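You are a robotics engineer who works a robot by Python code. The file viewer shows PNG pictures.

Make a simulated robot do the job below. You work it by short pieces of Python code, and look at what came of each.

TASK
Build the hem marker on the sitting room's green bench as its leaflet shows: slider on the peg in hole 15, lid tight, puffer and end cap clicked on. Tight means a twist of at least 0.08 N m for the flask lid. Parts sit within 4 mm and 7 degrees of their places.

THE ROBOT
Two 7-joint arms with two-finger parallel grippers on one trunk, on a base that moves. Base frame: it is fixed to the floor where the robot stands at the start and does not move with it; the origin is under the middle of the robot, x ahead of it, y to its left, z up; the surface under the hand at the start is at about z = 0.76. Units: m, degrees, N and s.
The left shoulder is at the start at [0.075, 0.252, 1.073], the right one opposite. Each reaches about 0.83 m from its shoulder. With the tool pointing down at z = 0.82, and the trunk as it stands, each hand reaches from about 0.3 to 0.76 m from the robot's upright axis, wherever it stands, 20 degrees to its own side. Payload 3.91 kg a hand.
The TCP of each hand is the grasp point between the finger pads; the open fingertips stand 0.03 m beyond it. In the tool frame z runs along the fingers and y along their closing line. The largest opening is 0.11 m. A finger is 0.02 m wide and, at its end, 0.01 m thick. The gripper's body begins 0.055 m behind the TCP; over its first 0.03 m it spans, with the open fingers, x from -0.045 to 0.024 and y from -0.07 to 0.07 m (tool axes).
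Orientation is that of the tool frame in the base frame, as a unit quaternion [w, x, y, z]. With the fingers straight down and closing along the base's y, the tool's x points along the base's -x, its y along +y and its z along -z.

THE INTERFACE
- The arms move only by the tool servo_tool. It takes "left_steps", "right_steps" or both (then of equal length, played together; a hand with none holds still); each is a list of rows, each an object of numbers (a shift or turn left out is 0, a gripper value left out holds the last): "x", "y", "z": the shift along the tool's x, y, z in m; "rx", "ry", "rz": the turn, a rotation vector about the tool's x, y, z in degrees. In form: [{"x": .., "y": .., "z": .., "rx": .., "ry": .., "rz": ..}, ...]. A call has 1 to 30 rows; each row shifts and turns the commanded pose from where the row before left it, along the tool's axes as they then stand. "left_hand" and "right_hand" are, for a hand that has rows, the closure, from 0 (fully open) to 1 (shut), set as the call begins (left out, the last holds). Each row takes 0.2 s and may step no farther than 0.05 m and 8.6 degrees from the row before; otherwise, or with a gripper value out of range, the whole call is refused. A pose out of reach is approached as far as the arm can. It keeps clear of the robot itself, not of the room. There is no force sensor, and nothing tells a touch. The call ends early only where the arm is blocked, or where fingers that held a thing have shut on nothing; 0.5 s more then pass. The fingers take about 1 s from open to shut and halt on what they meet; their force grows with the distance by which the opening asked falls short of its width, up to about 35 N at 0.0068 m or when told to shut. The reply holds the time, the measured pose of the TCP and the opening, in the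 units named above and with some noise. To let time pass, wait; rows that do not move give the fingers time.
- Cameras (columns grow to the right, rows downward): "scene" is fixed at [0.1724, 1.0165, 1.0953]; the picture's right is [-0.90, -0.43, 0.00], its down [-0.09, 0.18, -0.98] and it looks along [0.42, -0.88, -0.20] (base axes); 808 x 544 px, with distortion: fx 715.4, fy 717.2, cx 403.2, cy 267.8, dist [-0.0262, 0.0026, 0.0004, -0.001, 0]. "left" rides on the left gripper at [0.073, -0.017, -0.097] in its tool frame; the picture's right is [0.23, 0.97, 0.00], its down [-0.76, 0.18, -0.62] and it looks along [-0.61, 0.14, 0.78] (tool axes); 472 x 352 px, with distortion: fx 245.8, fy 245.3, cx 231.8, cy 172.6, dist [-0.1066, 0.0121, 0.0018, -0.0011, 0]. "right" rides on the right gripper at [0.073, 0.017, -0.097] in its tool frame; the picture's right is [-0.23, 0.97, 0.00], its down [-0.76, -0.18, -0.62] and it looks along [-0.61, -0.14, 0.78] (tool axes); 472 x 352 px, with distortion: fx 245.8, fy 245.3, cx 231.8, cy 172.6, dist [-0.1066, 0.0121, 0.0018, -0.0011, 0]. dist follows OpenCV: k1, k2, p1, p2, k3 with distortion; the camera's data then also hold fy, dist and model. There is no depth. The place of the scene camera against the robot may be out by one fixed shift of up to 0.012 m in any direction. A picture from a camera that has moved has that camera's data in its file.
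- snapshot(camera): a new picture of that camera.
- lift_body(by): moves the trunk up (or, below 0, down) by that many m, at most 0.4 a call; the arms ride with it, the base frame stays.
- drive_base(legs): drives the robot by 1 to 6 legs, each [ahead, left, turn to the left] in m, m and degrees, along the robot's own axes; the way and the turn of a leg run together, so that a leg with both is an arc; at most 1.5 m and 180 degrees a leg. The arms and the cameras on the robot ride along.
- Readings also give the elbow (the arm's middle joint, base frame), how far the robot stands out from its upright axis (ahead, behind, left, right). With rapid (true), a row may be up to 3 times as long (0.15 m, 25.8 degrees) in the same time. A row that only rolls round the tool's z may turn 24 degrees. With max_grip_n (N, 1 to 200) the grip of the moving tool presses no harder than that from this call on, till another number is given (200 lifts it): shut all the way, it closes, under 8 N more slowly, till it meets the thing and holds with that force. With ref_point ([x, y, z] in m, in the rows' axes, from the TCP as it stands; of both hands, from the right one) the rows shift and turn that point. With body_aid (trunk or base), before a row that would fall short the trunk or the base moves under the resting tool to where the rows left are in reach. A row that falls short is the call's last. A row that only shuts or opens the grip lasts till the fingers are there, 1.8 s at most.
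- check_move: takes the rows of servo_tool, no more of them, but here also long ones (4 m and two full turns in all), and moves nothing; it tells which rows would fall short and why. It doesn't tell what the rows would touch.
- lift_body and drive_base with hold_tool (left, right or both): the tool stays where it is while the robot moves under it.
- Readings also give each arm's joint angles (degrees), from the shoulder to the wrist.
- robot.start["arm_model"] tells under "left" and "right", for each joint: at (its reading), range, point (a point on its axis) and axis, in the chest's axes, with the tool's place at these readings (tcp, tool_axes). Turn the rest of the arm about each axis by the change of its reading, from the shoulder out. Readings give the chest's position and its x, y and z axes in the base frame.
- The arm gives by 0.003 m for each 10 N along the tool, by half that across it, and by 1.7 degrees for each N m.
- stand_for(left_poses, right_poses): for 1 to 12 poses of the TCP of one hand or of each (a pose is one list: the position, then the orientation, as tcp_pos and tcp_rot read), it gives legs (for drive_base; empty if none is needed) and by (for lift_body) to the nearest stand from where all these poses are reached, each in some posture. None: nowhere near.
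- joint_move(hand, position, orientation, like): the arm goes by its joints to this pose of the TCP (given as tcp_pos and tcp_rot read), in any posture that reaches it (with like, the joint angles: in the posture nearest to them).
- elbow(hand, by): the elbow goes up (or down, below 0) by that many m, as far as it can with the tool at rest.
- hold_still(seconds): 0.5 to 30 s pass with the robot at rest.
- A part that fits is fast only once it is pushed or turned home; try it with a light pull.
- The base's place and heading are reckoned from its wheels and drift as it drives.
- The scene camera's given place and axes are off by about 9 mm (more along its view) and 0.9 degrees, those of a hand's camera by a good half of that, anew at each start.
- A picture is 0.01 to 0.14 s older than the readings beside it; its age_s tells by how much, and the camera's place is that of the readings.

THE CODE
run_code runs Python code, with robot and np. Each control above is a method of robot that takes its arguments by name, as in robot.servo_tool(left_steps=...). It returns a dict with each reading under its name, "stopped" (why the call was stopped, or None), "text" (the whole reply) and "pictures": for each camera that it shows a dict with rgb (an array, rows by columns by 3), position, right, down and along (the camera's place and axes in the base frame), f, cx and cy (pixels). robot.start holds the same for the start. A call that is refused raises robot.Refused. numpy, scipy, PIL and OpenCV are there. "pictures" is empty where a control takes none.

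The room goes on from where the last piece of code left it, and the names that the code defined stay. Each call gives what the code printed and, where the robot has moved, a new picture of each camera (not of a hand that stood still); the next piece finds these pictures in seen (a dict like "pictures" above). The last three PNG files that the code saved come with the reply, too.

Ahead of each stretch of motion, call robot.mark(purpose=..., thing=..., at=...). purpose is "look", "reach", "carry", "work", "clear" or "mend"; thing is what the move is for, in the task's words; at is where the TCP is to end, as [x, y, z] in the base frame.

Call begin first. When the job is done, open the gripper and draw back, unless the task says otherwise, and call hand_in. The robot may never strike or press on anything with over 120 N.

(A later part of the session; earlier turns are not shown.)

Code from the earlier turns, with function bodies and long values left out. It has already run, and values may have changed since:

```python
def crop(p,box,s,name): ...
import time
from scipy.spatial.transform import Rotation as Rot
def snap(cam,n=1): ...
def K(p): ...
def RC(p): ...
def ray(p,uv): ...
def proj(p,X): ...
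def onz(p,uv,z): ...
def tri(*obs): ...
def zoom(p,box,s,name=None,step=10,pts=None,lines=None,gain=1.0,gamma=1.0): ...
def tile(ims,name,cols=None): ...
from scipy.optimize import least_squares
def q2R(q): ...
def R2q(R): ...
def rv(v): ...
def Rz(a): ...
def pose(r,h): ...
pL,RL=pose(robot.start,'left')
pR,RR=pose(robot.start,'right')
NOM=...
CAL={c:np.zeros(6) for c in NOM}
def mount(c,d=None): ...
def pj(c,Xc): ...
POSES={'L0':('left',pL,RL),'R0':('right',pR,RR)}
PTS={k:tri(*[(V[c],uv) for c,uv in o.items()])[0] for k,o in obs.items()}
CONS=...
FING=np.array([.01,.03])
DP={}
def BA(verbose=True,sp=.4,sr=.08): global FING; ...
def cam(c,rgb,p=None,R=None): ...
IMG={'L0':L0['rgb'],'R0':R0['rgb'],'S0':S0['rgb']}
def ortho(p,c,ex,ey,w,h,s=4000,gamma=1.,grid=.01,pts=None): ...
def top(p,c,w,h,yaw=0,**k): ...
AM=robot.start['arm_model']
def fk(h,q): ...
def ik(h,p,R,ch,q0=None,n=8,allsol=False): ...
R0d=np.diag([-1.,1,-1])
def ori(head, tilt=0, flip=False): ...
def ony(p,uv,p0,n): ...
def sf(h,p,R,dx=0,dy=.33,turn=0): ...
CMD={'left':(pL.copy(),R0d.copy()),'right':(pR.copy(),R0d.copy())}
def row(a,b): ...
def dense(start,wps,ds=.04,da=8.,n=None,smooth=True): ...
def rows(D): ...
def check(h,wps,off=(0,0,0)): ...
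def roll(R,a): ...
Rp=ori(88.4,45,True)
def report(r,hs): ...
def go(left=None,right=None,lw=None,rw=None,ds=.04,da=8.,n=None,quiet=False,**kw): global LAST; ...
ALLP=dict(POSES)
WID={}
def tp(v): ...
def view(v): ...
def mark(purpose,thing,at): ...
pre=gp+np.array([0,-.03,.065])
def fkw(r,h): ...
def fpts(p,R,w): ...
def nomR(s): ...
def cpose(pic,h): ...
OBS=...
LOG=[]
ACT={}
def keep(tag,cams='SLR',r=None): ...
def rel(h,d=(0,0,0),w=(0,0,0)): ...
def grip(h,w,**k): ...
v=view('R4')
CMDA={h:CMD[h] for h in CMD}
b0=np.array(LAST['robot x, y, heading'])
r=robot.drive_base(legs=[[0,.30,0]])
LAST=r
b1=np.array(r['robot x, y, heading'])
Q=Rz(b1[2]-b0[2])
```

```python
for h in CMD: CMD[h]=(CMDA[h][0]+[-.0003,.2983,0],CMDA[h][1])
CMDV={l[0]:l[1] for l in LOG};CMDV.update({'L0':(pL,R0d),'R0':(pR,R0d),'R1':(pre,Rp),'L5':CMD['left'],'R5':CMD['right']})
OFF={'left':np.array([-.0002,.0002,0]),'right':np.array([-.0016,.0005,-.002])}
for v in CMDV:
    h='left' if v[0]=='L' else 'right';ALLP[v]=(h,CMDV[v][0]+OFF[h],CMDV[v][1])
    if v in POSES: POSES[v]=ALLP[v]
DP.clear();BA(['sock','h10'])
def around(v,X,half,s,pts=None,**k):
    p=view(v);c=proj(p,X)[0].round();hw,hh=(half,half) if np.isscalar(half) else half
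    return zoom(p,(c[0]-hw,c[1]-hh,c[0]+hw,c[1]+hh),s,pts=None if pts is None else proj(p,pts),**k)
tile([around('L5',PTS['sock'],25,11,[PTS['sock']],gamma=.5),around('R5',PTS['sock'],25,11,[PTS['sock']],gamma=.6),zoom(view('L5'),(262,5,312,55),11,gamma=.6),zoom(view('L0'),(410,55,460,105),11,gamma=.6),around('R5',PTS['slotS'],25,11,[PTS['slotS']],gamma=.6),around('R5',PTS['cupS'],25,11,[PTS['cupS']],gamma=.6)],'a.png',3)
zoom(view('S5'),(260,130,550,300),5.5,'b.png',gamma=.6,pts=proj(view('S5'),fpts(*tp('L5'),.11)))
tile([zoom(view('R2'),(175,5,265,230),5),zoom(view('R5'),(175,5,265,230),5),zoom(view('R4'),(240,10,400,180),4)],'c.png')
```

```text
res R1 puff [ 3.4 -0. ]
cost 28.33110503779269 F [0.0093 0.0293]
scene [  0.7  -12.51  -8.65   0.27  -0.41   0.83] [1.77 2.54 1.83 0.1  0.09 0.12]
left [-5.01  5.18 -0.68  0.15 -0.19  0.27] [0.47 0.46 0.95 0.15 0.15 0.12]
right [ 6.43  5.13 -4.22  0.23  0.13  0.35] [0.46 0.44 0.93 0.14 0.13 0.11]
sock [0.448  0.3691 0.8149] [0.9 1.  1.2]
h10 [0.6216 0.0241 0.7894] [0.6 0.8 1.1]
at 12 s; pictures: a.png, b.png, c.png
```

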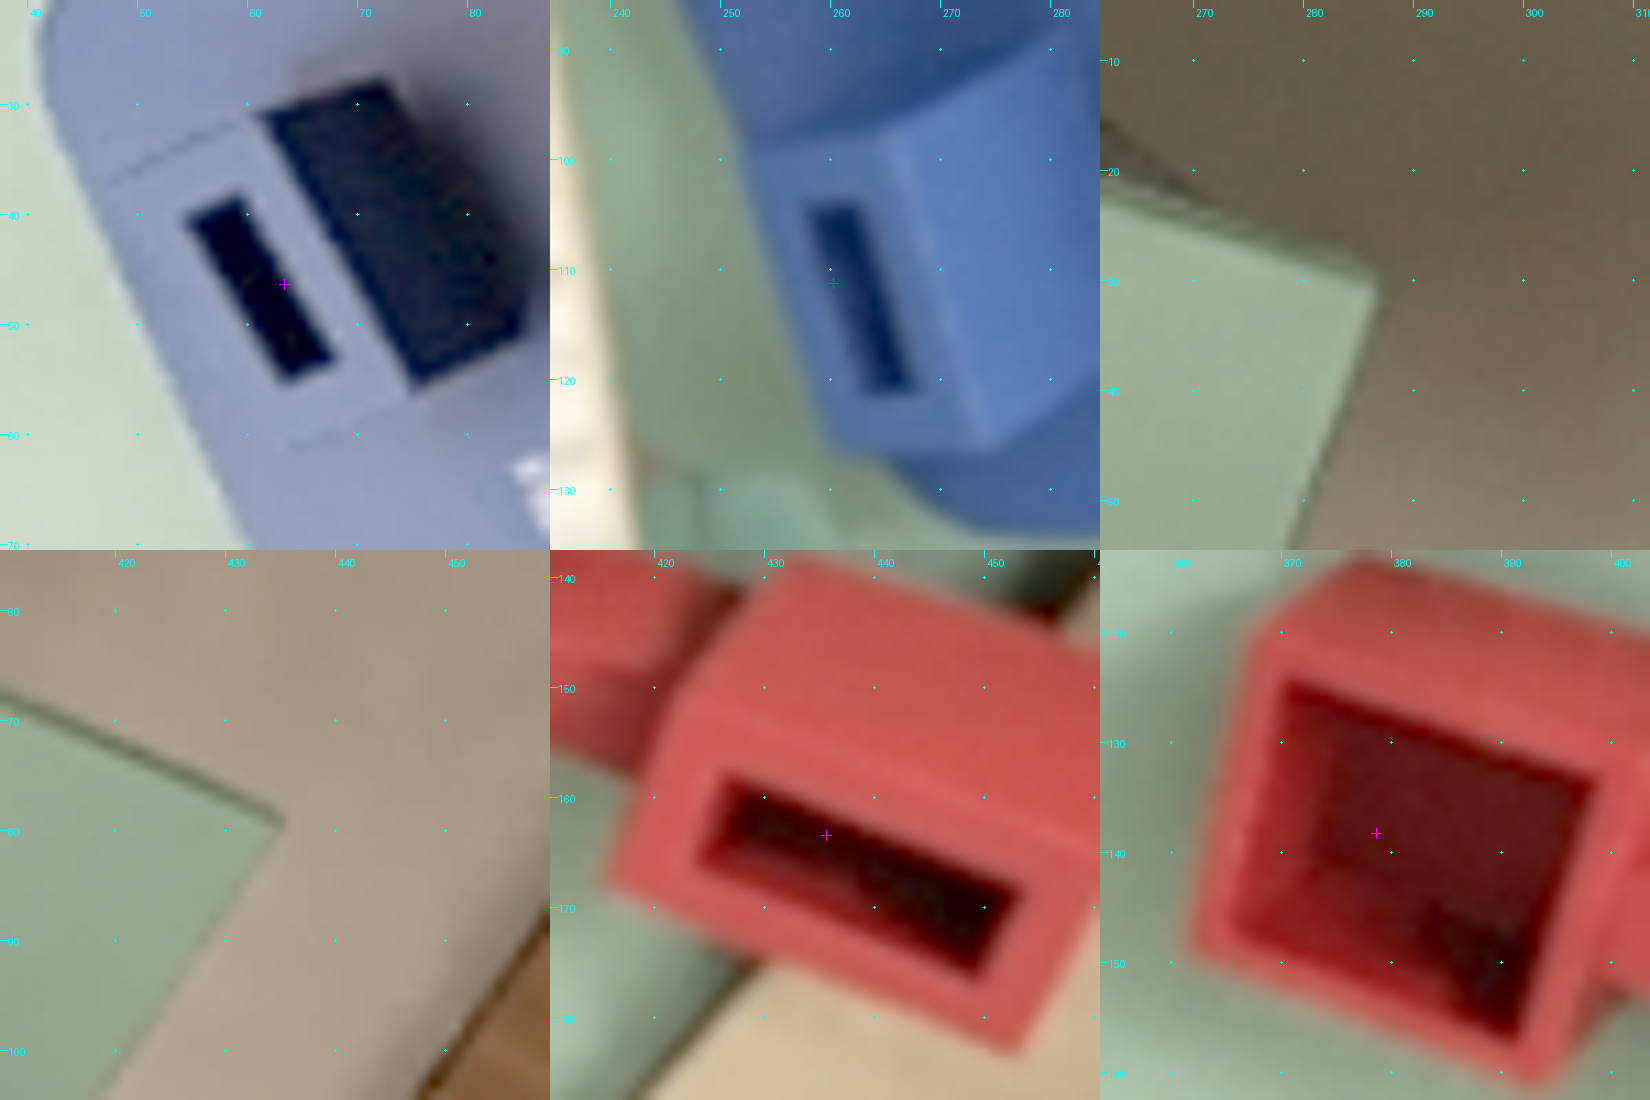

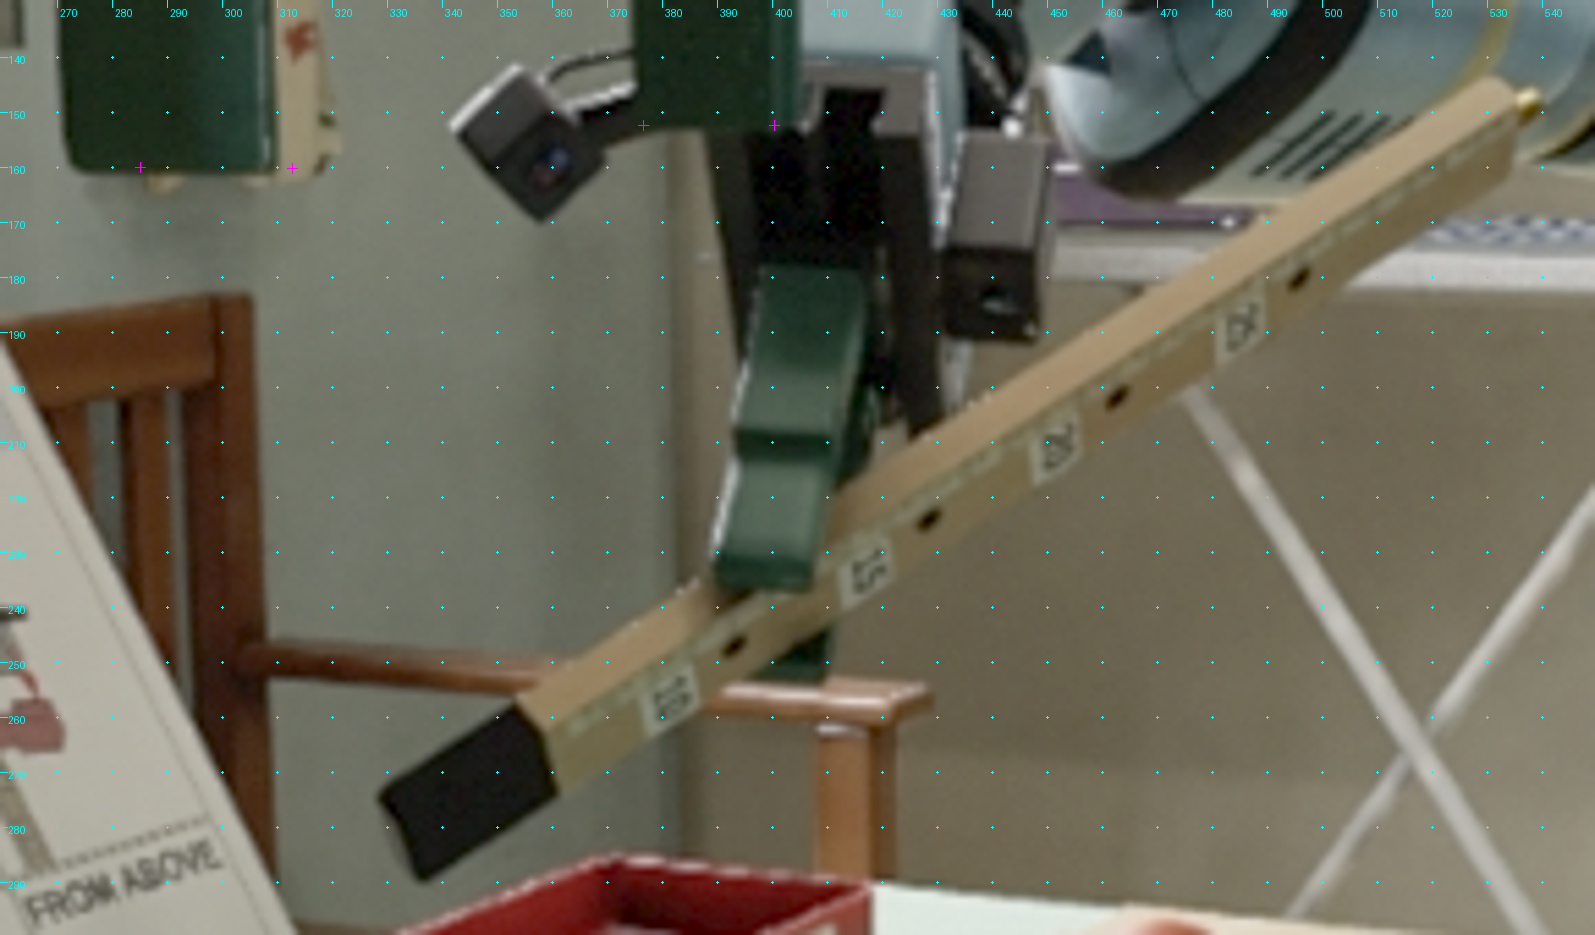

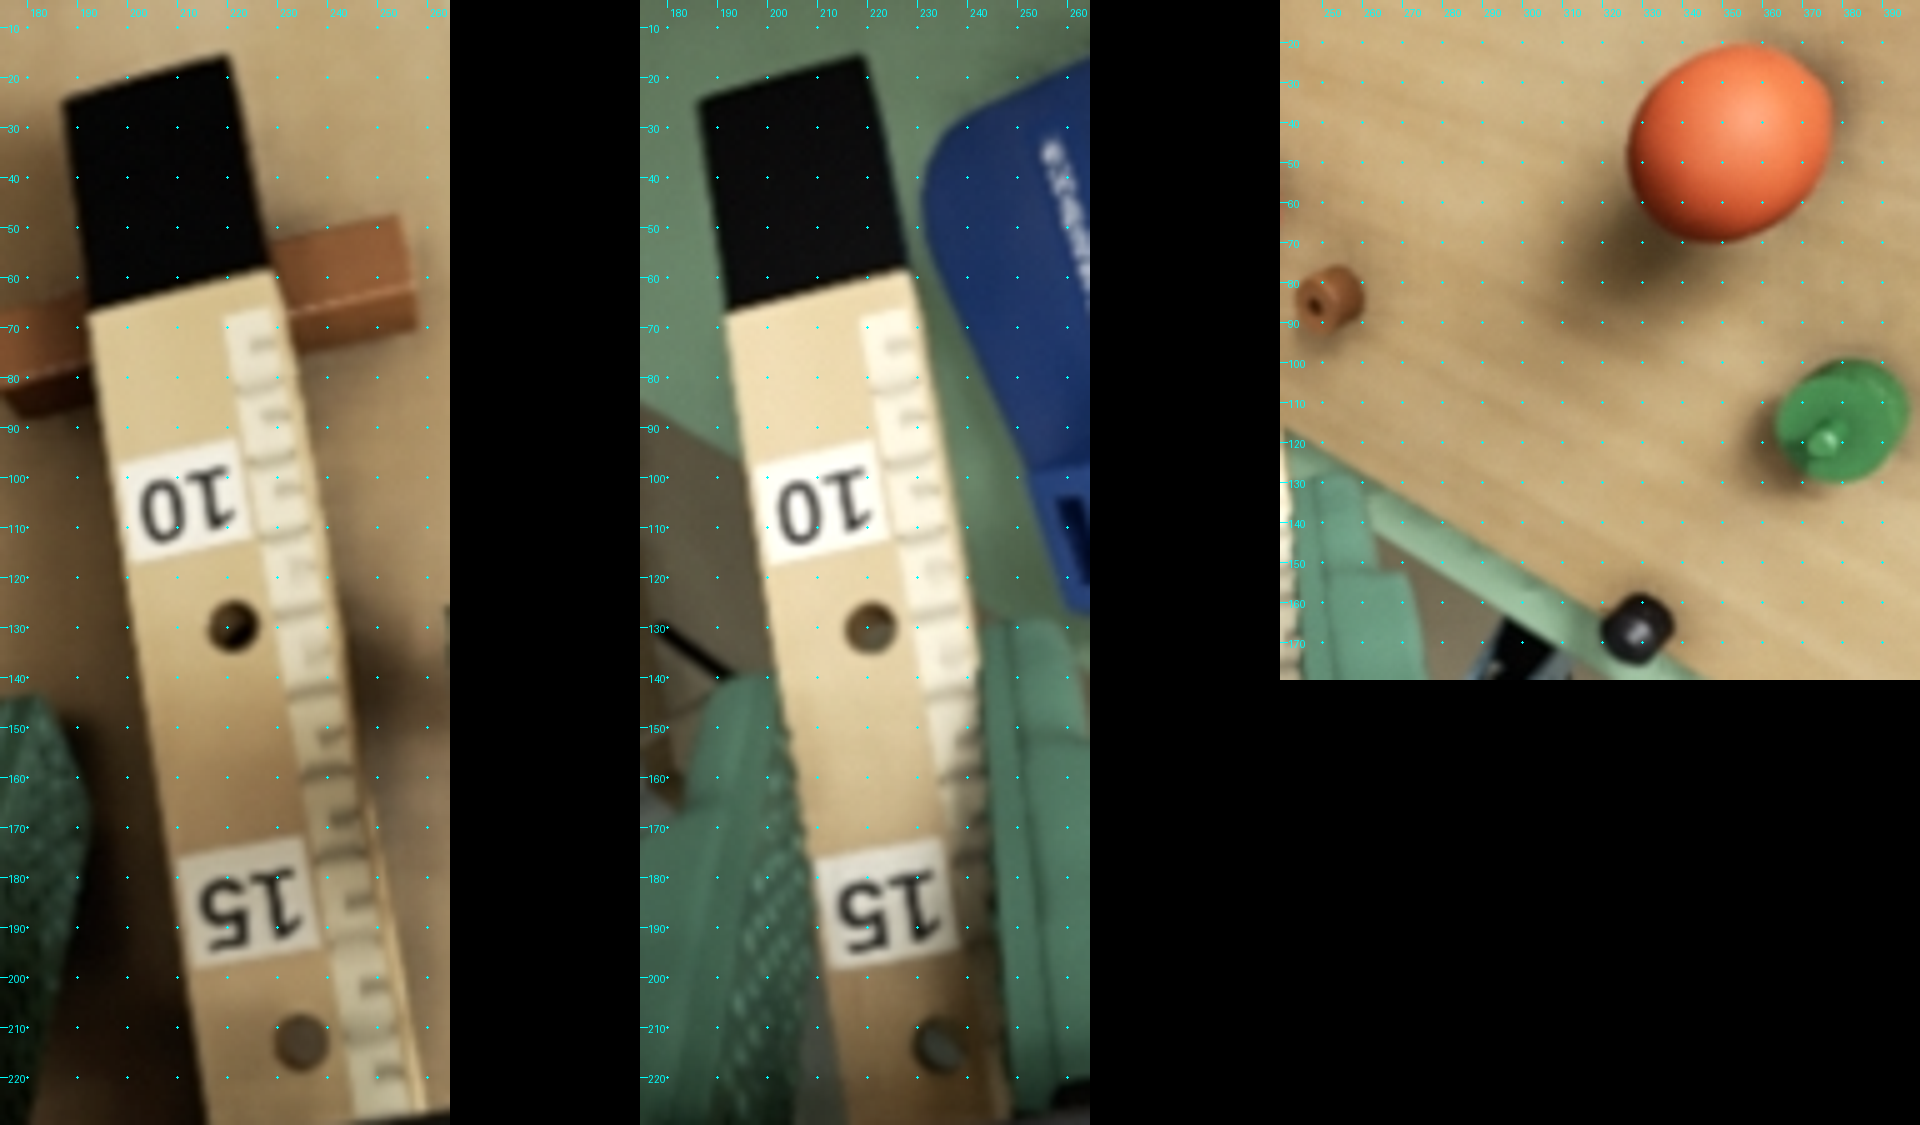

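```python
PAR={};PRI={}
def par(n,v,s=None):
    PAR[n]=np.array(v,float)
    if s is not None: PRI[n]=(np.array(v,float),np.array(s,float))
for c in NOM: par('c'+c,np.zeros(6),[12,12,12,.7,.7,.7] if c=='scene' else [5,5,5,.4,.4,.4]);PAR['c'+c]=CAL[c].copy()
for h in ('left','right'): par('g'+h,np.zeros(6),[.7,.7,.7,.08,.08,.08])
par('odo',np.zeros(3),[8,8,.7]);par('F',[9.5,30],[.5,.7])
for n in PTS: par(n,PTS[n]*1e3)
EP0={'L0','R0','R1','R2','R3','R4','L4'}
def use(v,sp=.5,sr=.1):
    POSES[v]=ALLP[v]
    if 'd'+v not in PAR: par('d'+v,np.zeros(6),[sp]*3+[sr]*3)
def rvf(w):
    w=np.radians(w);t=np.sqrt(w@w)+1e-12;k=w/t;Kx=np.array([[0,-k[2],k[1]],[k[2],0,-k[0]],[-k[1],k[0],0]]);return np.eye(3)+np.sin(t)*Kx+(1-np.cos(t))*Kx@Kx
rv=lambda w:rvf(np.array(w,float))
def tp(v,P=None):
    P=P or PAR;h,p,R=ALLP[v];g=P['g'+h]+P.get('d'+v,0);p=p+g[:3]*1e-3;R=rv(g[3:])@R
    if v in EP0:
        o=P['odo'];Q=Rz(o[2]);p=Q@p+[o[0]*1e-3,o[1]*1e-3,0];R=Q@R
    return p,R
def wp(n,P,T):
    if isinstance(n,str): return P[n]*1e-3
    if callable(n): return n(P)
    m=n[1];Xt=P[m]*1e-3 if isinstance(m,str) else m(P) if callable(m) else np.array([m[1]*P['F'][0]*1e-3,m[2],P['F'][1]*1e-3])
    return T[n[0]][0]+T[n[0]][1]@Xt
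def BA(show=(),free=None,ob=None,thr=2.):
    global FING
    ns=list(free or PAR);ob=ob or OBS;ix=np.cumsum([0]+[len(PAR[n]) for n in ns])
    def un(x):
        P=dict(PAR);P.update({n:x[ix[i]:ix[i+1]] for i,n in enumerate(ns)});return P
    vs=set(o[0] for o in ob if o[0]!='S')|set(o[1][0] for o in ob if isinstance(o[1],tuple))
    def res(x,det=False):
        P=un(x);M={c:mount(c,P['c'+c]) for c in NOM};T={v:tp(v,P) for v in vs};W={'S':('scene',)+M['scene']}
        for v in vs:
            c=ALLP[v][0];W[v]=(c,T[v][0]+T[v][1]@M[c][0],T[v][1]@M[c][1])
        Xc=np.array([(wp(n,P,T)-W[v][1])@W[v][2] for v,n,uv,s in ob])
        E=np.where(isS[:,None],pj('scene',Xc),pj('left',Xc))-UV
        r=[(E/SG).ravel()]
        if det:
            for i,o in enumerate(ob):
                if np.abs(E[i]/SG[i]).max()>thr: print('  res',i,o[0],o[1] if isinstance(o[1],str) else '',o[2],E[i].round(1))
        for n in ns:
            if n in PRI: r.append((P[n]-PRI[n][0])/PRI[n][1])
        if free is None:
            for f in CONS: r.append(np.array(f(P)))
        return np.concatenate(r)
    isS=np.array([o[0]=='S' for o in ob]);UV=np.array([o[2] for o in ob],float);SG=np.array([np.ones(2)*o[3] for o in ob])
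    s=least_squares(res,np.concatenate([PAR[n] for n in ns]),loss='soft_l1',f_scale=2.,x_scale='jac',max_nfev=25,ftol=1e-5)
    PAR.update(un(s.x));sd=un(np.sqrt(np.diag(np.linalg.pinv(s.jac.T@s.jac))));res(s.x,True);print('cost',round(s.cost,1),'n',len(ob))
    for c in NOM: CAL[c]=PAR['c'+c]
    for n in PTS: PTS[n]=PAR[n]*1e-3
    FING=PAR['F']*1e-3
    for n in show: print(n,PAR[n].round(2),sd[n].round(2) if n in ns else '')
CONS=[lambda P:[(np.linalg.norm(P['h10']-P['h25'])-150)/.5,(np.linalg.norm(P['h10']-P['h15'])-50)/.1,(P['h10'][2]-P['h25'][2])/.3,(P['h10'][2]-P['h15'][2])/.1,(P['bc1'][2]-P['bc2'][2])/.2,(P['bc1'][2]-P['bc3'][2])/.2,(P['tc3'][2]-P['tc4'][2])/.2]]
for v in ['L0','R0','R1','R2','R4','L5','R5']: use(v)
par('tc4',[364,700,760])
OBS=[o for o in OBS if not(o[0]=='R1' and o[1]=='puff') and o[1]!='sock']
OBS+=[('L0','tc4',(435.6,79.3),.6),('L5','tc4',(287,30.5),.6),('R2','h10',(221.1,129.9),.3),('R2','h15',(234.8,213),.3),('R4','ring',(248.2,85.7),.5),('R4','lidtop',(375.2,120.3),.6),('R5','slotS',(438.3,167),.8),('R5','cupS',(382,140),1.)]
par('SK',[448,369,814,29]);par('SKs',[19.5,12,34],[1,1,3])
def skp(sx,sy,dz=0,n='SK'): return lambda P:(P[n][:3]+Rz(P[n][3])@[sx*P['SKs'][0],sy*P['SKs'][1],-dz*P['SKs'][2]])*1e-3
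OBS+=[('S',skp(1,-1),(415.7,393.3),.5),('S',skp(-1,-1),(454.5,391.7),.5),('S',skp(-1,1),(457.4,401.7),.5),('S',skp(1,1),(418,403.2),.5),('S',skp(1,1,1),(418.3,434.3),.6),('S',skp(-1,1,1),(456.8,433.2),.6),
('L0',skp(0,0),(257.4,84.8),.5),('L0',skp(-1,-1),(246.4,74.4),.6),('L0',skp(-1,1),(261.8,70.2),.6),('L0',skp(1,-1),(252.8,98.6),.7),
('L5',skp(-1,1),(60.5,31),.5),('L5',skp(1,1),(75,56.3),.5),('L5',skp(-1,1,1),(72.7,27.3),.6),('L5',skp(0,0),(61,46.8),.6),
('R5',skp(0,0),(262.5,112.6),.6),('R5',skp(-1,-1),(274.7,126.6),.7),('R5',skp(1,-1),(265.7,97.5),.7)]
# post in hand: post frame (X width, Y thickness, Z up), origin hole 10 mid-plane
RPN=ori(119,45).T@Rz(29)
par('PH',list(Rp.T@[.8,29.5,-16.7])+[0,0,0],[5,.3,5,2,.3,.3]);par('PT',[10.],[1.5])
def php(x,sy,z): return lambda P:(P['PH'][:3]+RPN@rv(P['PH'][3:])@[x,sy*P['PT'][0]/2,z])*1e-3
OBS+=[('R5',('R5',php(0,-1,0)),(220.7,130.1),.3),('R5',('R5',php(0,-1,50)),(234.7,213.4),.3)]
for v,uvs in {'R4':[(484.1,215.4),(509.6,198.5),(534.4,182),(558.7,165.9)],'R5':[(393.2,246.9),(428.3,223.9),(462.5,201.6),(495.8,179.9)]}.items():
    for i,uv in enumerate(uvs): OBS.append(('S',(v,php(0,1,50*i)),uv,.3))
OBS+=[('S',('L5',('F',1,.055)),(309.6,160.8),.8),('S',('L5',('F',-1,-.055)),(375,153),.8)]
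CONS.append(lambda P:[((tp('R2',P)[1]@RPN@rv(P['PH'][3:]))[2,2])/.004])
t=time.time();BA(['cscene','cleft','cright','gleft','gright','odo','F','SK','SKs','PH','PT','bc1','tc3']+['d'+v for v in POSES]);print(time.time()-t)
```

```text
code22:50: RuntimeWarning: invalid value encountered in sqrt
  PAR.update(un(s.x));sd=un(np.sqrt(np.diag(np.linalg.pinv(s.jac.T@s.jac))));res(s.x,True);print('cost',round(s.cost,1),'n',len(ob))
cost 34.3 n 108
cscene [  1.14 -15.57  -9.23   0.27  -0.34   0.84] [2.04 1.67 1.35 0.08 0.15 0.1 ]
cleft [-5.07  5.24 -0.36  0.19 -0.2   0.27] [0.47 0.48 0.72 0.15 0.15 0.12]
cright [ 6.69  4.99 -4.12  0.24  0.19  0.33] [0.41 0.39 0.69 0.11 0.12 0.1 ]
gleft [-0.29  0.06 -0.28 -0.01  0.02 -0.03] [0.64 0.63 0.61 0.08 0.08 0.08]
gright [ 0.28 -0.01  0.31  0.02  0.    0.  ] [0.64 0.63 0.62 0.07 0.07 0.07]
odo [-0.89 -2.89 -0.12] [1.04 1.35 0.13]
F [ 9.27 29.74] [0.12 0.63]
SK [447.84 365.42 814.23  28.81] [0.84 0.92 0.98 0.69]
SKs [19.83 12.69 34.09] [0.19 0.38 0.56]
PH [ 9.73 -0.05 32.45  0.12  0.03 -0.  ] [0.37 0.2  0.78 0.18 0.18 0.3 ]
PT [7.98] [0.87]
bc1 [668.95 158.49 766.55] [1.58 1.65 1.09]
tc3 [ 334.23 -273.43  758.84] [2.  2.  1.5]
dL0 [ 0.01 -0.01 -0.09 -0.   -0.03  0.02] [0.46 0.47 0.41 0.08 0.09 0.09]
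dR0 [ 0.21  0.24 -0.    0.05 -0.   -0.09] [0.44 0.49 0.43 0.09 0.09 0.1 ]
dR1 [ 0.05 -0.54 -0.22 -0.    0.01  0.07] [0.37 0.42 0.45 0.09 0.09 0.09]
dR2 [-0.36  0.62  0.45  0.03  0.   -0.  ] [0.38 0.43 0.51 0.1  0.1  0.1 ]
dR4 [ 0.07 -0.29 -0.05 -0.04  0.01  0.01] [0.41 0.46 0.37 0.09 0.09 0.1 ]
dL5 [-0.16  0.04 -0.05 -0.01  0.06 -0.06] [0.48 0.47 0.43 0.09 0.1  0.1 ]
dR5 [ 0.16 -0.01  0.01 -0.   -0.02  0.01] [0.48 0.47 0.38 0.09 0.09 0.1 ]
2.336486577987671
at 12 s; pictures: none, as the robot has not moved
```

```python
def keep(tag,cams='SLR',r=None,quiet=False):
    r=r or LAST
    for k,h in (('L','left'),('R','right')): ALLP[k+tag]=(h,CMD[h][0]+OFF[h],CMD[h][1]);WID[k+tag]=r[h+'_grip_width']
    for k in cams:
        c={'S':'scene','L':'left','R':'right'}[k];pic=robot.snapshot(camera=c)['pictures'][c];IMG[k+tag]=pic['rgb']
        if k!='S':
            cp=cpose(pic,c);rp=pose(r,c);_,p,R=ALLP[k+tag];LOG.append((k+tag,CMD[c],cp,rp,r[c+'_joint angles']))
            if not quiet: print(k+tag,'est',p,'cam-est',((cp[0]-p)*1e3).round(1),np.degrees(Rot.from_matrix(cp[1]@R.T).as_rotvec()).round(2),'read-est',((rp[0]-p)*1e3).round(1),'fk-cmd',((fkw(r,c)[0]-CMD[c][0])*1e3).round(1))
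def C(h,p,R):
    g=PAR['g'+h];return np.array(p,float)-OFF[h]-g[:3]*1e-3,rv(-g[3:])@R
def B(x,y,z,n='SK'): # base-of-marker frame (mm from socket axis), z absolute in m
    s=PAR[n];q=s[:3]*1e-3+Rz(s[3])@[x*1e-3,y*1e-3,0];q[2]=z;return q
yaw=PAR['SK'][3]
def postpose(x,y,zfoot,yaw,n='SK'):
    R=Rz(yaw)@(RPN@rv(PAR['PH'][3:])).T;return C('right',B(x,y,zfoot+.0785,n)-R@PAR['PH'][:3]*1e-3,R)
RH=ori(yaw-90,70,True)
lw_=[([.385,.54,.96],ori(-112,35,True)),C('left',B(0,85,.845),RH)]
rw_=[postpose(0,0,.85,yaw)]
check('left',lw_+[C('left',B(0,20,.8063),RH)]);check('right',rw_+[postpose(0,0,.775,yaw)])
mark('carry','post to the socket, left hand to the base',rw_[0][0])
go(left=lw_,right=rw_,lw=.065)
print(LAST['left_elbow'])
keep('6')
```

```text
every row is in reach
every row is in reach
left t 15.8 pos [0.4077 0.4398 0.8449] err mm [ 0.3  0.2 -0.4] deg [-0.24 -0.07 -0.02] w 0.0655 q [-59.8, 111.7, 54.2, 135.6, 131.7, 12.7, 114.3]
right t 15.8 pos [0.4555 0.3519 0.9584] err mm [-1.3  1.  -1.7] deg [-0.01 -0.18  0.  ] w 0.0231 q [124.8, 21.6, -90.7, 93.2, -51.1, 61.6, 123.5]
  stopped None chest [0.0588, 0.2987, 1.0829] base [0.0018, 0.2984, 0.1]
[0.2181, 0.8501, 1.0514]
L6 est [0.4072 0.4398 0.8453] cam-est [ 0.1 -0.2  0.9] [-0.18 -0.18  0.07] read-est [ 0.5 -0.  -0.4] fk-cmd [ 0.9 -0.3  0.7]
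R6 est [0.4552 0.3514 0.9581] cam-est [-1.5  0.6 -1.3] [-0.17 -0.12  0.07] read-est [0.3 0.5 0.3] fk-cmd [ 0.2  0.8 -2.1]
at 16 s; pictures: scene, right, left
```

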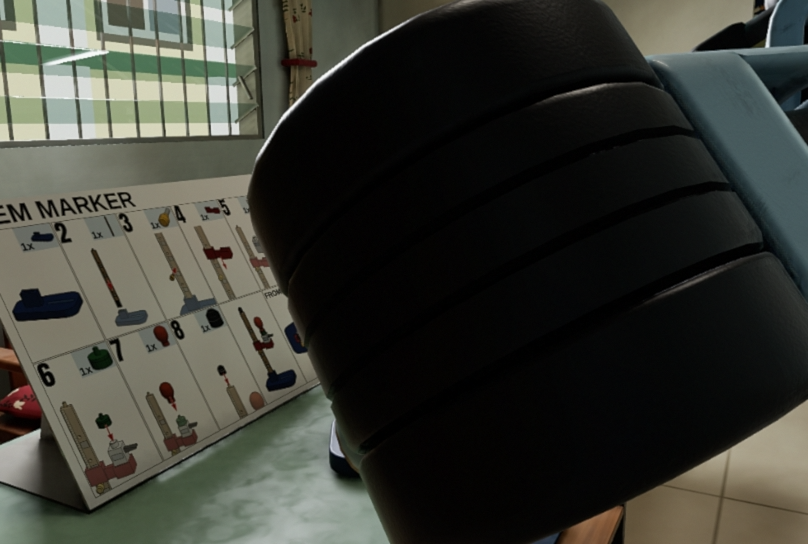

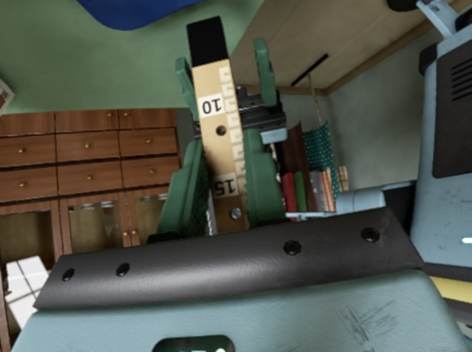

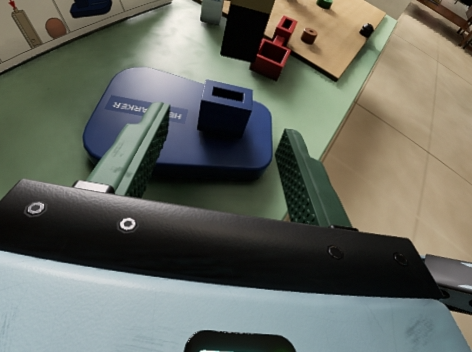

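```python
def chest(r=None):
    r=r or LAST;M=np.array(r['chest axes']).T;u,s,v=np.linalg.svd(M);return np.array(r['chest position']),u@v
def fkq(h,q):
    c=chest();p,R,js=fk(h,q);return c[0]+c[1]@p,c[1]@R,[c[0]+c[1]@j for j in js]
q0=np.array(LAST['left_joint angles'])
def iks(h,p,R,q,fix):
    rg=np.array(AM[h]['range'])
    def f(q):
        a,Bm,js=fkq(h,q);return np.r_[(a-p)*1000,np.degrees(Rot.from_matrix(Bm.T@R).as_rotvec())*3,fix(q,js)]
    s=least_squares(f,np.clip(q,rg[:,0]+.01,rg[:,1]-.01),bounds=(rg[:,0],rg[:,1]));return s.x,np.linalg.norm(s.fun[:6])
for nm,tg in (('here',CMD['left']),('near',C('left',B(0,60,.83),RH))):
  for z in (1.0,.95,.9,.85):
    for seed in (q0,[80,60,-80,130,-150,30,30],[80,60,-80,130,30,-30,-150],[80,60,-80,130,150,20,90],[80,60,-80,130,60,-20,160]):
        q,e=iks('left',*tg,np.array(seed,float),lambda q,js:(js[3][2]-z)*100)
        path=np.array([fkq('left',q0+(q-q0)*t)[0] for t in np.linspace(0,1,15)])
        print(nm,z,round(e,1),q.round(),fkq('left',q)[2][3].round(3),path.min(0).round(3),path.max(0).round(3))
```

```text
here 1.0 0.1 [-66. 110.  61. 136. 141.  11. 104.] [0.212 0.854 1.04 ] [0.407 0.439 0.845] [0.408 0.44  0.846]
here 1.0 0.0 [  87.   72.  -89.  136. -164.    9.   45.] [0.184 0.858 0.999] [0.373 0.439 0.826] [0.411 0.532 0.869]
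here 1.0 0.0 [  88.   72.  -90.  136.   14.   -8. -133.] [0.185 0.858 1.   ] [0.403 0.439 0.841] [0.413 0.552 0.853]
here 1.0 0.5 [ 101.   71. -104.  136.  164.    8.   79.] [0.198 0.857 1.019] [0.407 0.439 0.84 ] [0.427 0.579 0.846]
here 1.0 3.2 [ 54.  68. -52. 135.  64. -16. 172.] [0.149 0.851 0.945] [0.406 0.439 0.841] [0.414 0.551 0.852]
here 0.95 0.2 [-66. 110.  61. 136. 141.  11. 104.] [0.212 0.854 1.039] [0.407 0.439 0.845] [0.408 0.44  0.846]
here 0.95 0.0 [  57.   69.  -55.  136. -124.   16.    1.] [0.153 0.852 0.95 ] [0.372 0.439 0.838] [0.414 0.521 0.884]
here 0.95 0.4 [  63.   70.  -62.  136.   50.  -14. -172.] [0.16  0.854 0.961] [0.404 0.439 0.841] [0.413 0.549 0.852]
here 0.95 1.8 [  99.   72. -102.  136.  164.    8.   78.] [0.196 0.857 1.015] [0.407 0.439 0.839] [0.427 0.578 0.846]
here 0.95 1.0 [ 49.  66. -46. 136.  63. -19. 172.] [0.142 0.847 0.932] [0.403 0.439 0.84 ] [0.413 0.549 0.852]
here 0.9 0.3 [-66. 110.  61. 136. 141.  11. 104.] [0.212 0.854 1.039] [0.407 0.439 0.845] [0.408 0.439 0.846]
here 0.9 0.0 [  39.   61.  -33.  136. -113.   26.  -15.] [0.124 0.833 0.9  ] [0.363 0.439 0.843] [0.42  0.519 0.906]
here 0.9 2.1 [  60.   69.  -59.  136.   49.  -15. -172.] [0.157 0.853 0.955] [0.403 0.439 0.84 ] [0.412 0.548 0.852]
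here 0.9 3.1 [  97.   72. -100.  135.  164.    8.   78.] [0.193 0.857 1.012] [0.407 0.439 0.838] [0.427 0.578 0.846]
here 0.9 0.0 [ 39.  61. -33. 136.  67. -26. 165.] [0.124 0.833 0.9  ] [0.399 0.439 0.837] [0.412 0.551 0.852]
here 0.85 0.5 [-66. 110.  61. 136. 141.  11. 104.] [0.212 0.854 1.039] [0.407 0.439 0.845] [0.408 0.439 0.846]
here 0.85 0.0 [  30.   50.  -20.  136. -110.   38.  -24.] [0.097 0.799 0.85 ] [0.351 0.439 0.845] [0.427 0.528 0.932]
here 0.85 3.7 [  57.   68.  -56.  136.   48.  -16. -172.] [0.154 0.851 0.949] [0.401 0.438 0.839] [0.411 0.547 0.851]
here 0.85 4.4 [ 94.  72. -98. 135. 164.   8.  77.] [0.191 0.857 1.008] [0.407 0.439 0.837] [0.426 0.578 0.846]
here 0.85 0.0 [ 30.  50. -20. 136.  70. -38. 156.] [0.097 0.799 0.85 ] [0.393 0.439 0.833] [0.411 0.559 0.853]
near 1.0 0.1 [-66. 117.  59. 132. 138.  15. 108.] [0.246 0.836 1.034] [0.408 0.418 0.83 ] [0.419 0.439 0.846]
near 1.0 0.7 [  84.   66.  -86.  132. -164.   11.   44.] [0.205 0.843 0.975] [0.377 0.418 0.811] [0.42  0.534 0.868]
near 1.0 0.0 [  97.   66. -102.  132.  -14.  -11. -104.] [0.222 0.842 1.   ] [0.404 0.418 0.82 ] [0.419 0.559 0.848]
near 1.0 0.1 [  98.   66. -103.  132.  164.   11.   79.] [0.223 0.842 1.002] [0.408 0.418 0.828] [0.435 0.587 0.846]
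near 1.0 4.3 [ 54.  61. -51. 132.  61. -20. 172.] [0.161 0.831 0.912] [0.408 0.419 0.824] [0.42  0.562 0.848]
near 0.95 0.2 [-66. 117.  59. 132. 138.  15. 108.] [0.246 0.835 1.034] [0.408 0.418 0.83 ] [0.419 0.439 0.846]
near 0.95 0.0 [  71.   65.  -72.  132. -144.   14.   21.] [0.188 0.841 0.95 ] [0.378 0.418 0.817] [0.419 0.531 0.874]
near 0.95 0.0 [  71.   65.  -72.  132.   36.  -14. -159.] [0.188 0.841 0.95 ] [0.408 0.418 0.825] [0.419 0.558 0.848]
near 0.95 1.4 [  97.   66. -101.  132.  164.   11.   78.] [0.221 0.842 0.998] [0.408 0.418 0.827] [0.434 0.587 0.846]
near 0.95 2.2 [ 51.  60. -48. 132.  60. -22. 172.] [0.156 0.827 0.902] [0.408 0.419 0.823] [0.42  0.561 0.848]
near 0.9 0.3 [-66. 117.  59. 132. 137.  15. 109.] [0.246 0.835 1.034] [0.408 0.418 0.83 ] [0.419 0.439 0.846]
near 0.9 0.0 [  50.   59.  -47.  132. -123.   23.   -6.] [0.155 0.826 0.9  ] [0.373 0.418 0.825] [0.42  0.529 0.891]
near 0.9 1.0 [  61.   63.  -60.  133.   47.  -17. -172.] [0.173 0.836 0.927] [0.408 0.417 0.824] [0.419 0.558 0.848]
near 0.9 2.7 [ 95.  66. -99. 132. 164.  11.  77.] [0.219 0.842 0.994] [0.408 0.418 0.826] [0.434 0.587 0.846]
near 0.9 0.3 [ 48.  58. -45. 132.  59. -24. 172.] [0.151 0.823 0.894] [0.406 0.418 0.822] [0.419 0.561 0.848]
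near 0.85 0.4 [-66. 117.  59. 132. 137.  15. 109.] [0.246 0.835 1.034] [0.408 0.417 0.83 ] [0.419 0.439 0.846]
near 0.85 0.0 [  37.   50.  -30.  132. -116.   34.  -19.] [0.123 0.796 0.85 ] [0.362 0.418 0.828] [0.427 0.534 0.914]
near 0.85 2.5 [  59.   62.  -58.  133.   46.  -18. -172.] [0.17  0.834 0.922] [0.407 0.417 0.823] [0.419 0.557 0.848]
near 0.85 4.0 [ 93.  66. -98. 132. 164.  11.  77.] [0.216 0.843 0.991] [0.408 0.417 0.825] [0.434 0.587 0.846]
near 0.85 0.0 [ 37.  50. -30. 132.  64. -34. 161.] [0.123 0.796 0.85 ] [0.401 0.418 0.817] [0.419 0.566 0.848]
at 16 s; pictures: none, as the robot has not moved
```

```python
tg=C('left',B(0,60,.83),RH)
q,e=iks('left',*tg,np.array([37,50,-30,132,-116,34,-19.]),lambda q,js:(js[3][2]-.83)*100);print(q)
mark('reach','socket block of the base, to steady it',B(0,20,.8063))
r=robot.joint_move(hand='left',position=list(map(float,tg[0])),orientation=R2q(tg[1]),like=list(map(float,q)));LAST=r;CMD['left']=tg
report(r,['left','right']);print(r['left_elbow'])
keep('7')
def skbox(n='SK'): return [skp(a,b,c,n)(PAR) for a in(1,-1) for b in (1,-1) for c in (0,1)]+[skp(0,0,0,n)(PAR)]
def footpts(v): p,R=tp(v);return [p+R@php(x,s,z)(PAR) for x,s,z in [(a*11.7,b*.84,-78.5) for a in(1,-1) for b in(1,-1)]+[(a*12.5,1,-45.5) for a in(1,-1)]]
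around('L7',B(0,0,.825),(70,70),7,skbox()+footpts('R7'),name='a.png',gamma=.5)
```

```text
[  33.555    45.1737  -24.6222  132.476  -114.3942   39.0645  -22.8382]
left t 22.6 pos [0.4182 0.4177 0.8307] err mm [-1.2 -0.   0.4] deg [-0.13 -0.06  0.09] w 0.0655 q [39.0, 51.6, -32.9, 132.2, -116.0, 31.5, -17.4]
right t 22.6 pos [0.4557 0.3517 0.9582] err mm [-1.1  0.8 -1.9] deg [-0.01 -0.18  0.  ] w 0.0231 q [124.6, 21.6, -90.8, 93.2, -51.2, 61.5, 123.3]
  stopped None chest [0.0569, 0.2982, 1.0855] base [0.0019, 0.2983, 0.1]
[0.1251, 0.804, 0.8585]
L7 est [0.4192 0.4179 0.8303] cam-est [-0.7  0.5  0.3] [-0.24  0.02 -0.07] read-est [-1.  -0.2  0.4] fk-cmd [-1.3 -1.4  2.2]
R7 est [0.4552 0.3514 0.9581] cam-est [-1.2  0.5 -1.6] [-0.16 -0.14  0.09] read-est [0.5 0.3 0.1] fk-cmd [-1.5  0.3 -1.1]
at 23 s; pictures: scene, left, a.png
```

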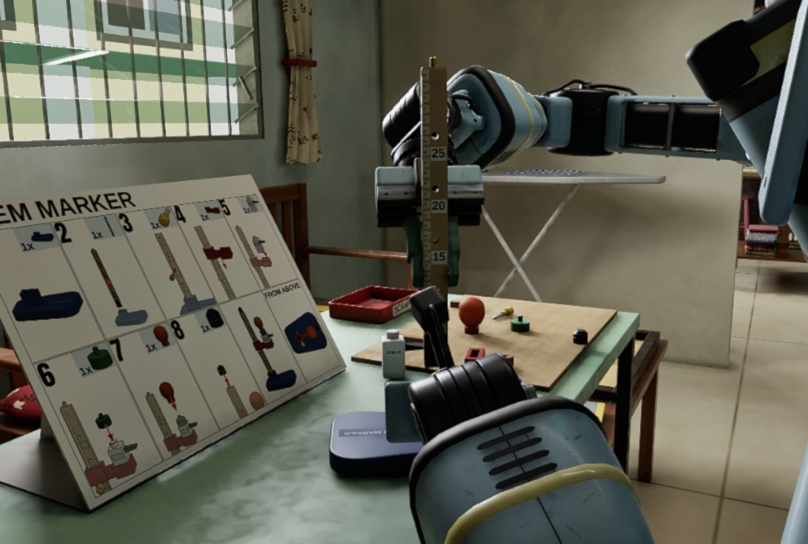

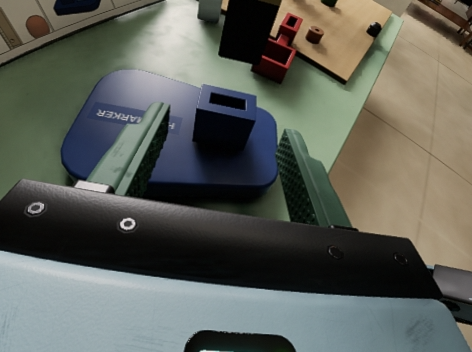

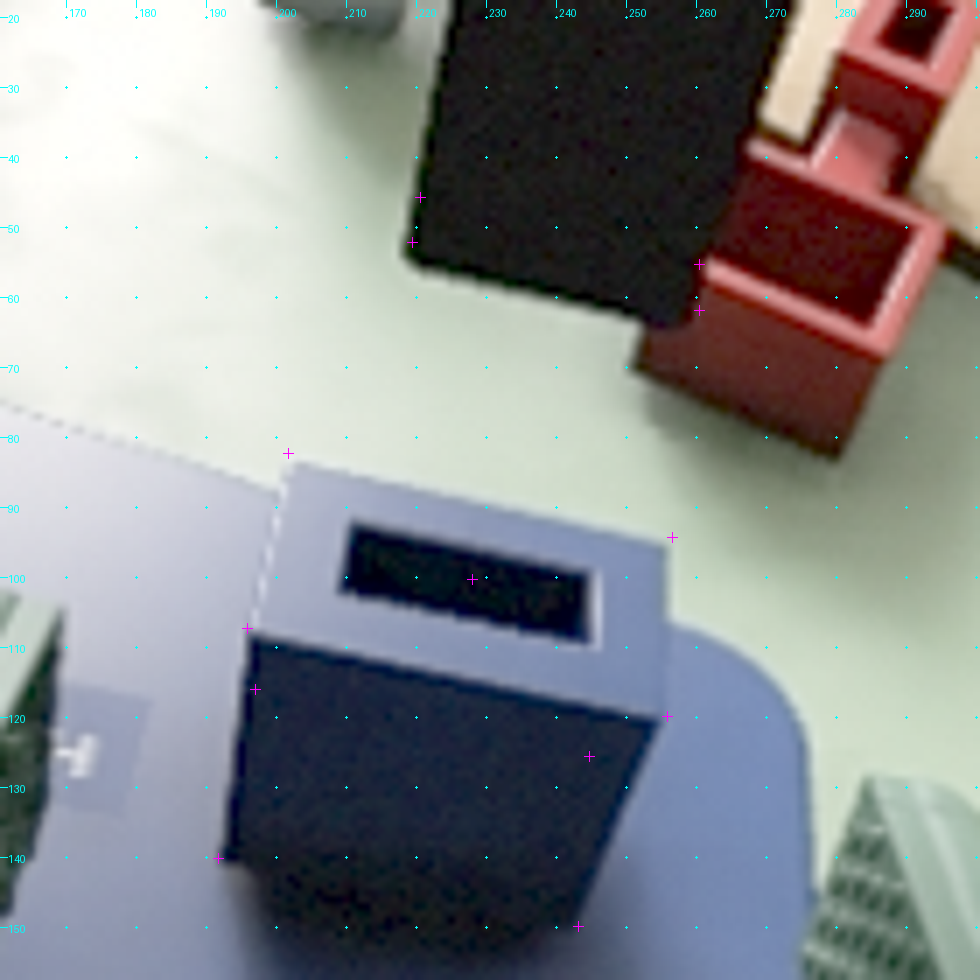

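```python
go(left=[C('left',B(.3,20,.8063),RH)],right=[postpose(0,0,.823,yaw)],ds=.015)
grip('left',0,max_grip_n=25)
keep('8')
tile([around('L8',B(0,0,.82),(55,55),7,skbox()+footpts('R8'),gamma=.5),zoom(view('R8'),(160,0,270,110),7,pts=proj(view('R8'),skbox()+footpts('R8')),gamma=.5)],'a.png')
p,R=tp('R7');hp=[p+R@php(0,1,z)(PAR) for z in (0,50,100,150,211,221)]
p,R=tp('R8');hp8=[p+R@php(0,1,z)(PAR) for z in (0,50,100,150,211,221)]
tile([zoom(view('S7'),(405,50,465,260),6,pts=proj(view('S7'),hp),gamma=.6),zoom(view('S8'),(405,80,465,290),6,pts=proj(view('S7'),hp8),gamma=.6)],'b.png')
```

```text
left t 23.9 pos [0.4393 0.3823 0.8053] err mm [ 0.3 -0.5 -1.3] deg [-0.3   0.07 -0.25] w 0.0655 q [42.3, 42.6, -37.1, 125.9, -121.0, 34.0, -18.3]
right t 23.9 pos [0.4556 0.3494 0.9321] err mm [-1.2 -1.5 -1. ] deg [-0.01 -0.18  0.  ] w 0.0231 q [122.3, 21.8, -92.1, 93.3, -52.7, 60.0, 121.9]
  stopped None chest [0.0568, 0.2983, 1.0855] base [0.0019, 0.2983, 0.1]
left t 25.5 pos [0.4391 0.3816 0.8063] err mm [ 0.1 -1.2 -0.3] deg [-0.22  0.03 -0.19] w 0.0402 q [42.2, 42.6, -37.1, 126.0, -121.2, 34.1, -18.3]
  stopped None chest [0.0566, 0.2982, 1.0855] base [0.0018, 0.2983, 0.1]
L8 est [0.4388 0.383  0.8066] cam-est [-0.5 -0.3  0.6] [-0.16 -0.1  -0.09] read-est [ 0.3 -1.4 -0.3] fk-cmd [-1.1 -1.3  1.3]
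R8 est [0.4552 0.3514 0.9311] cam-est [-0.3 -0.9 -0.1] [-0.07 -0.25  0.06] read-est [ 0.2 -2.5  0.8] fk-cmd [-1.2 -1.8  0.4]
at 26 s; pictures: scene, right, left, a.png, b.png
```

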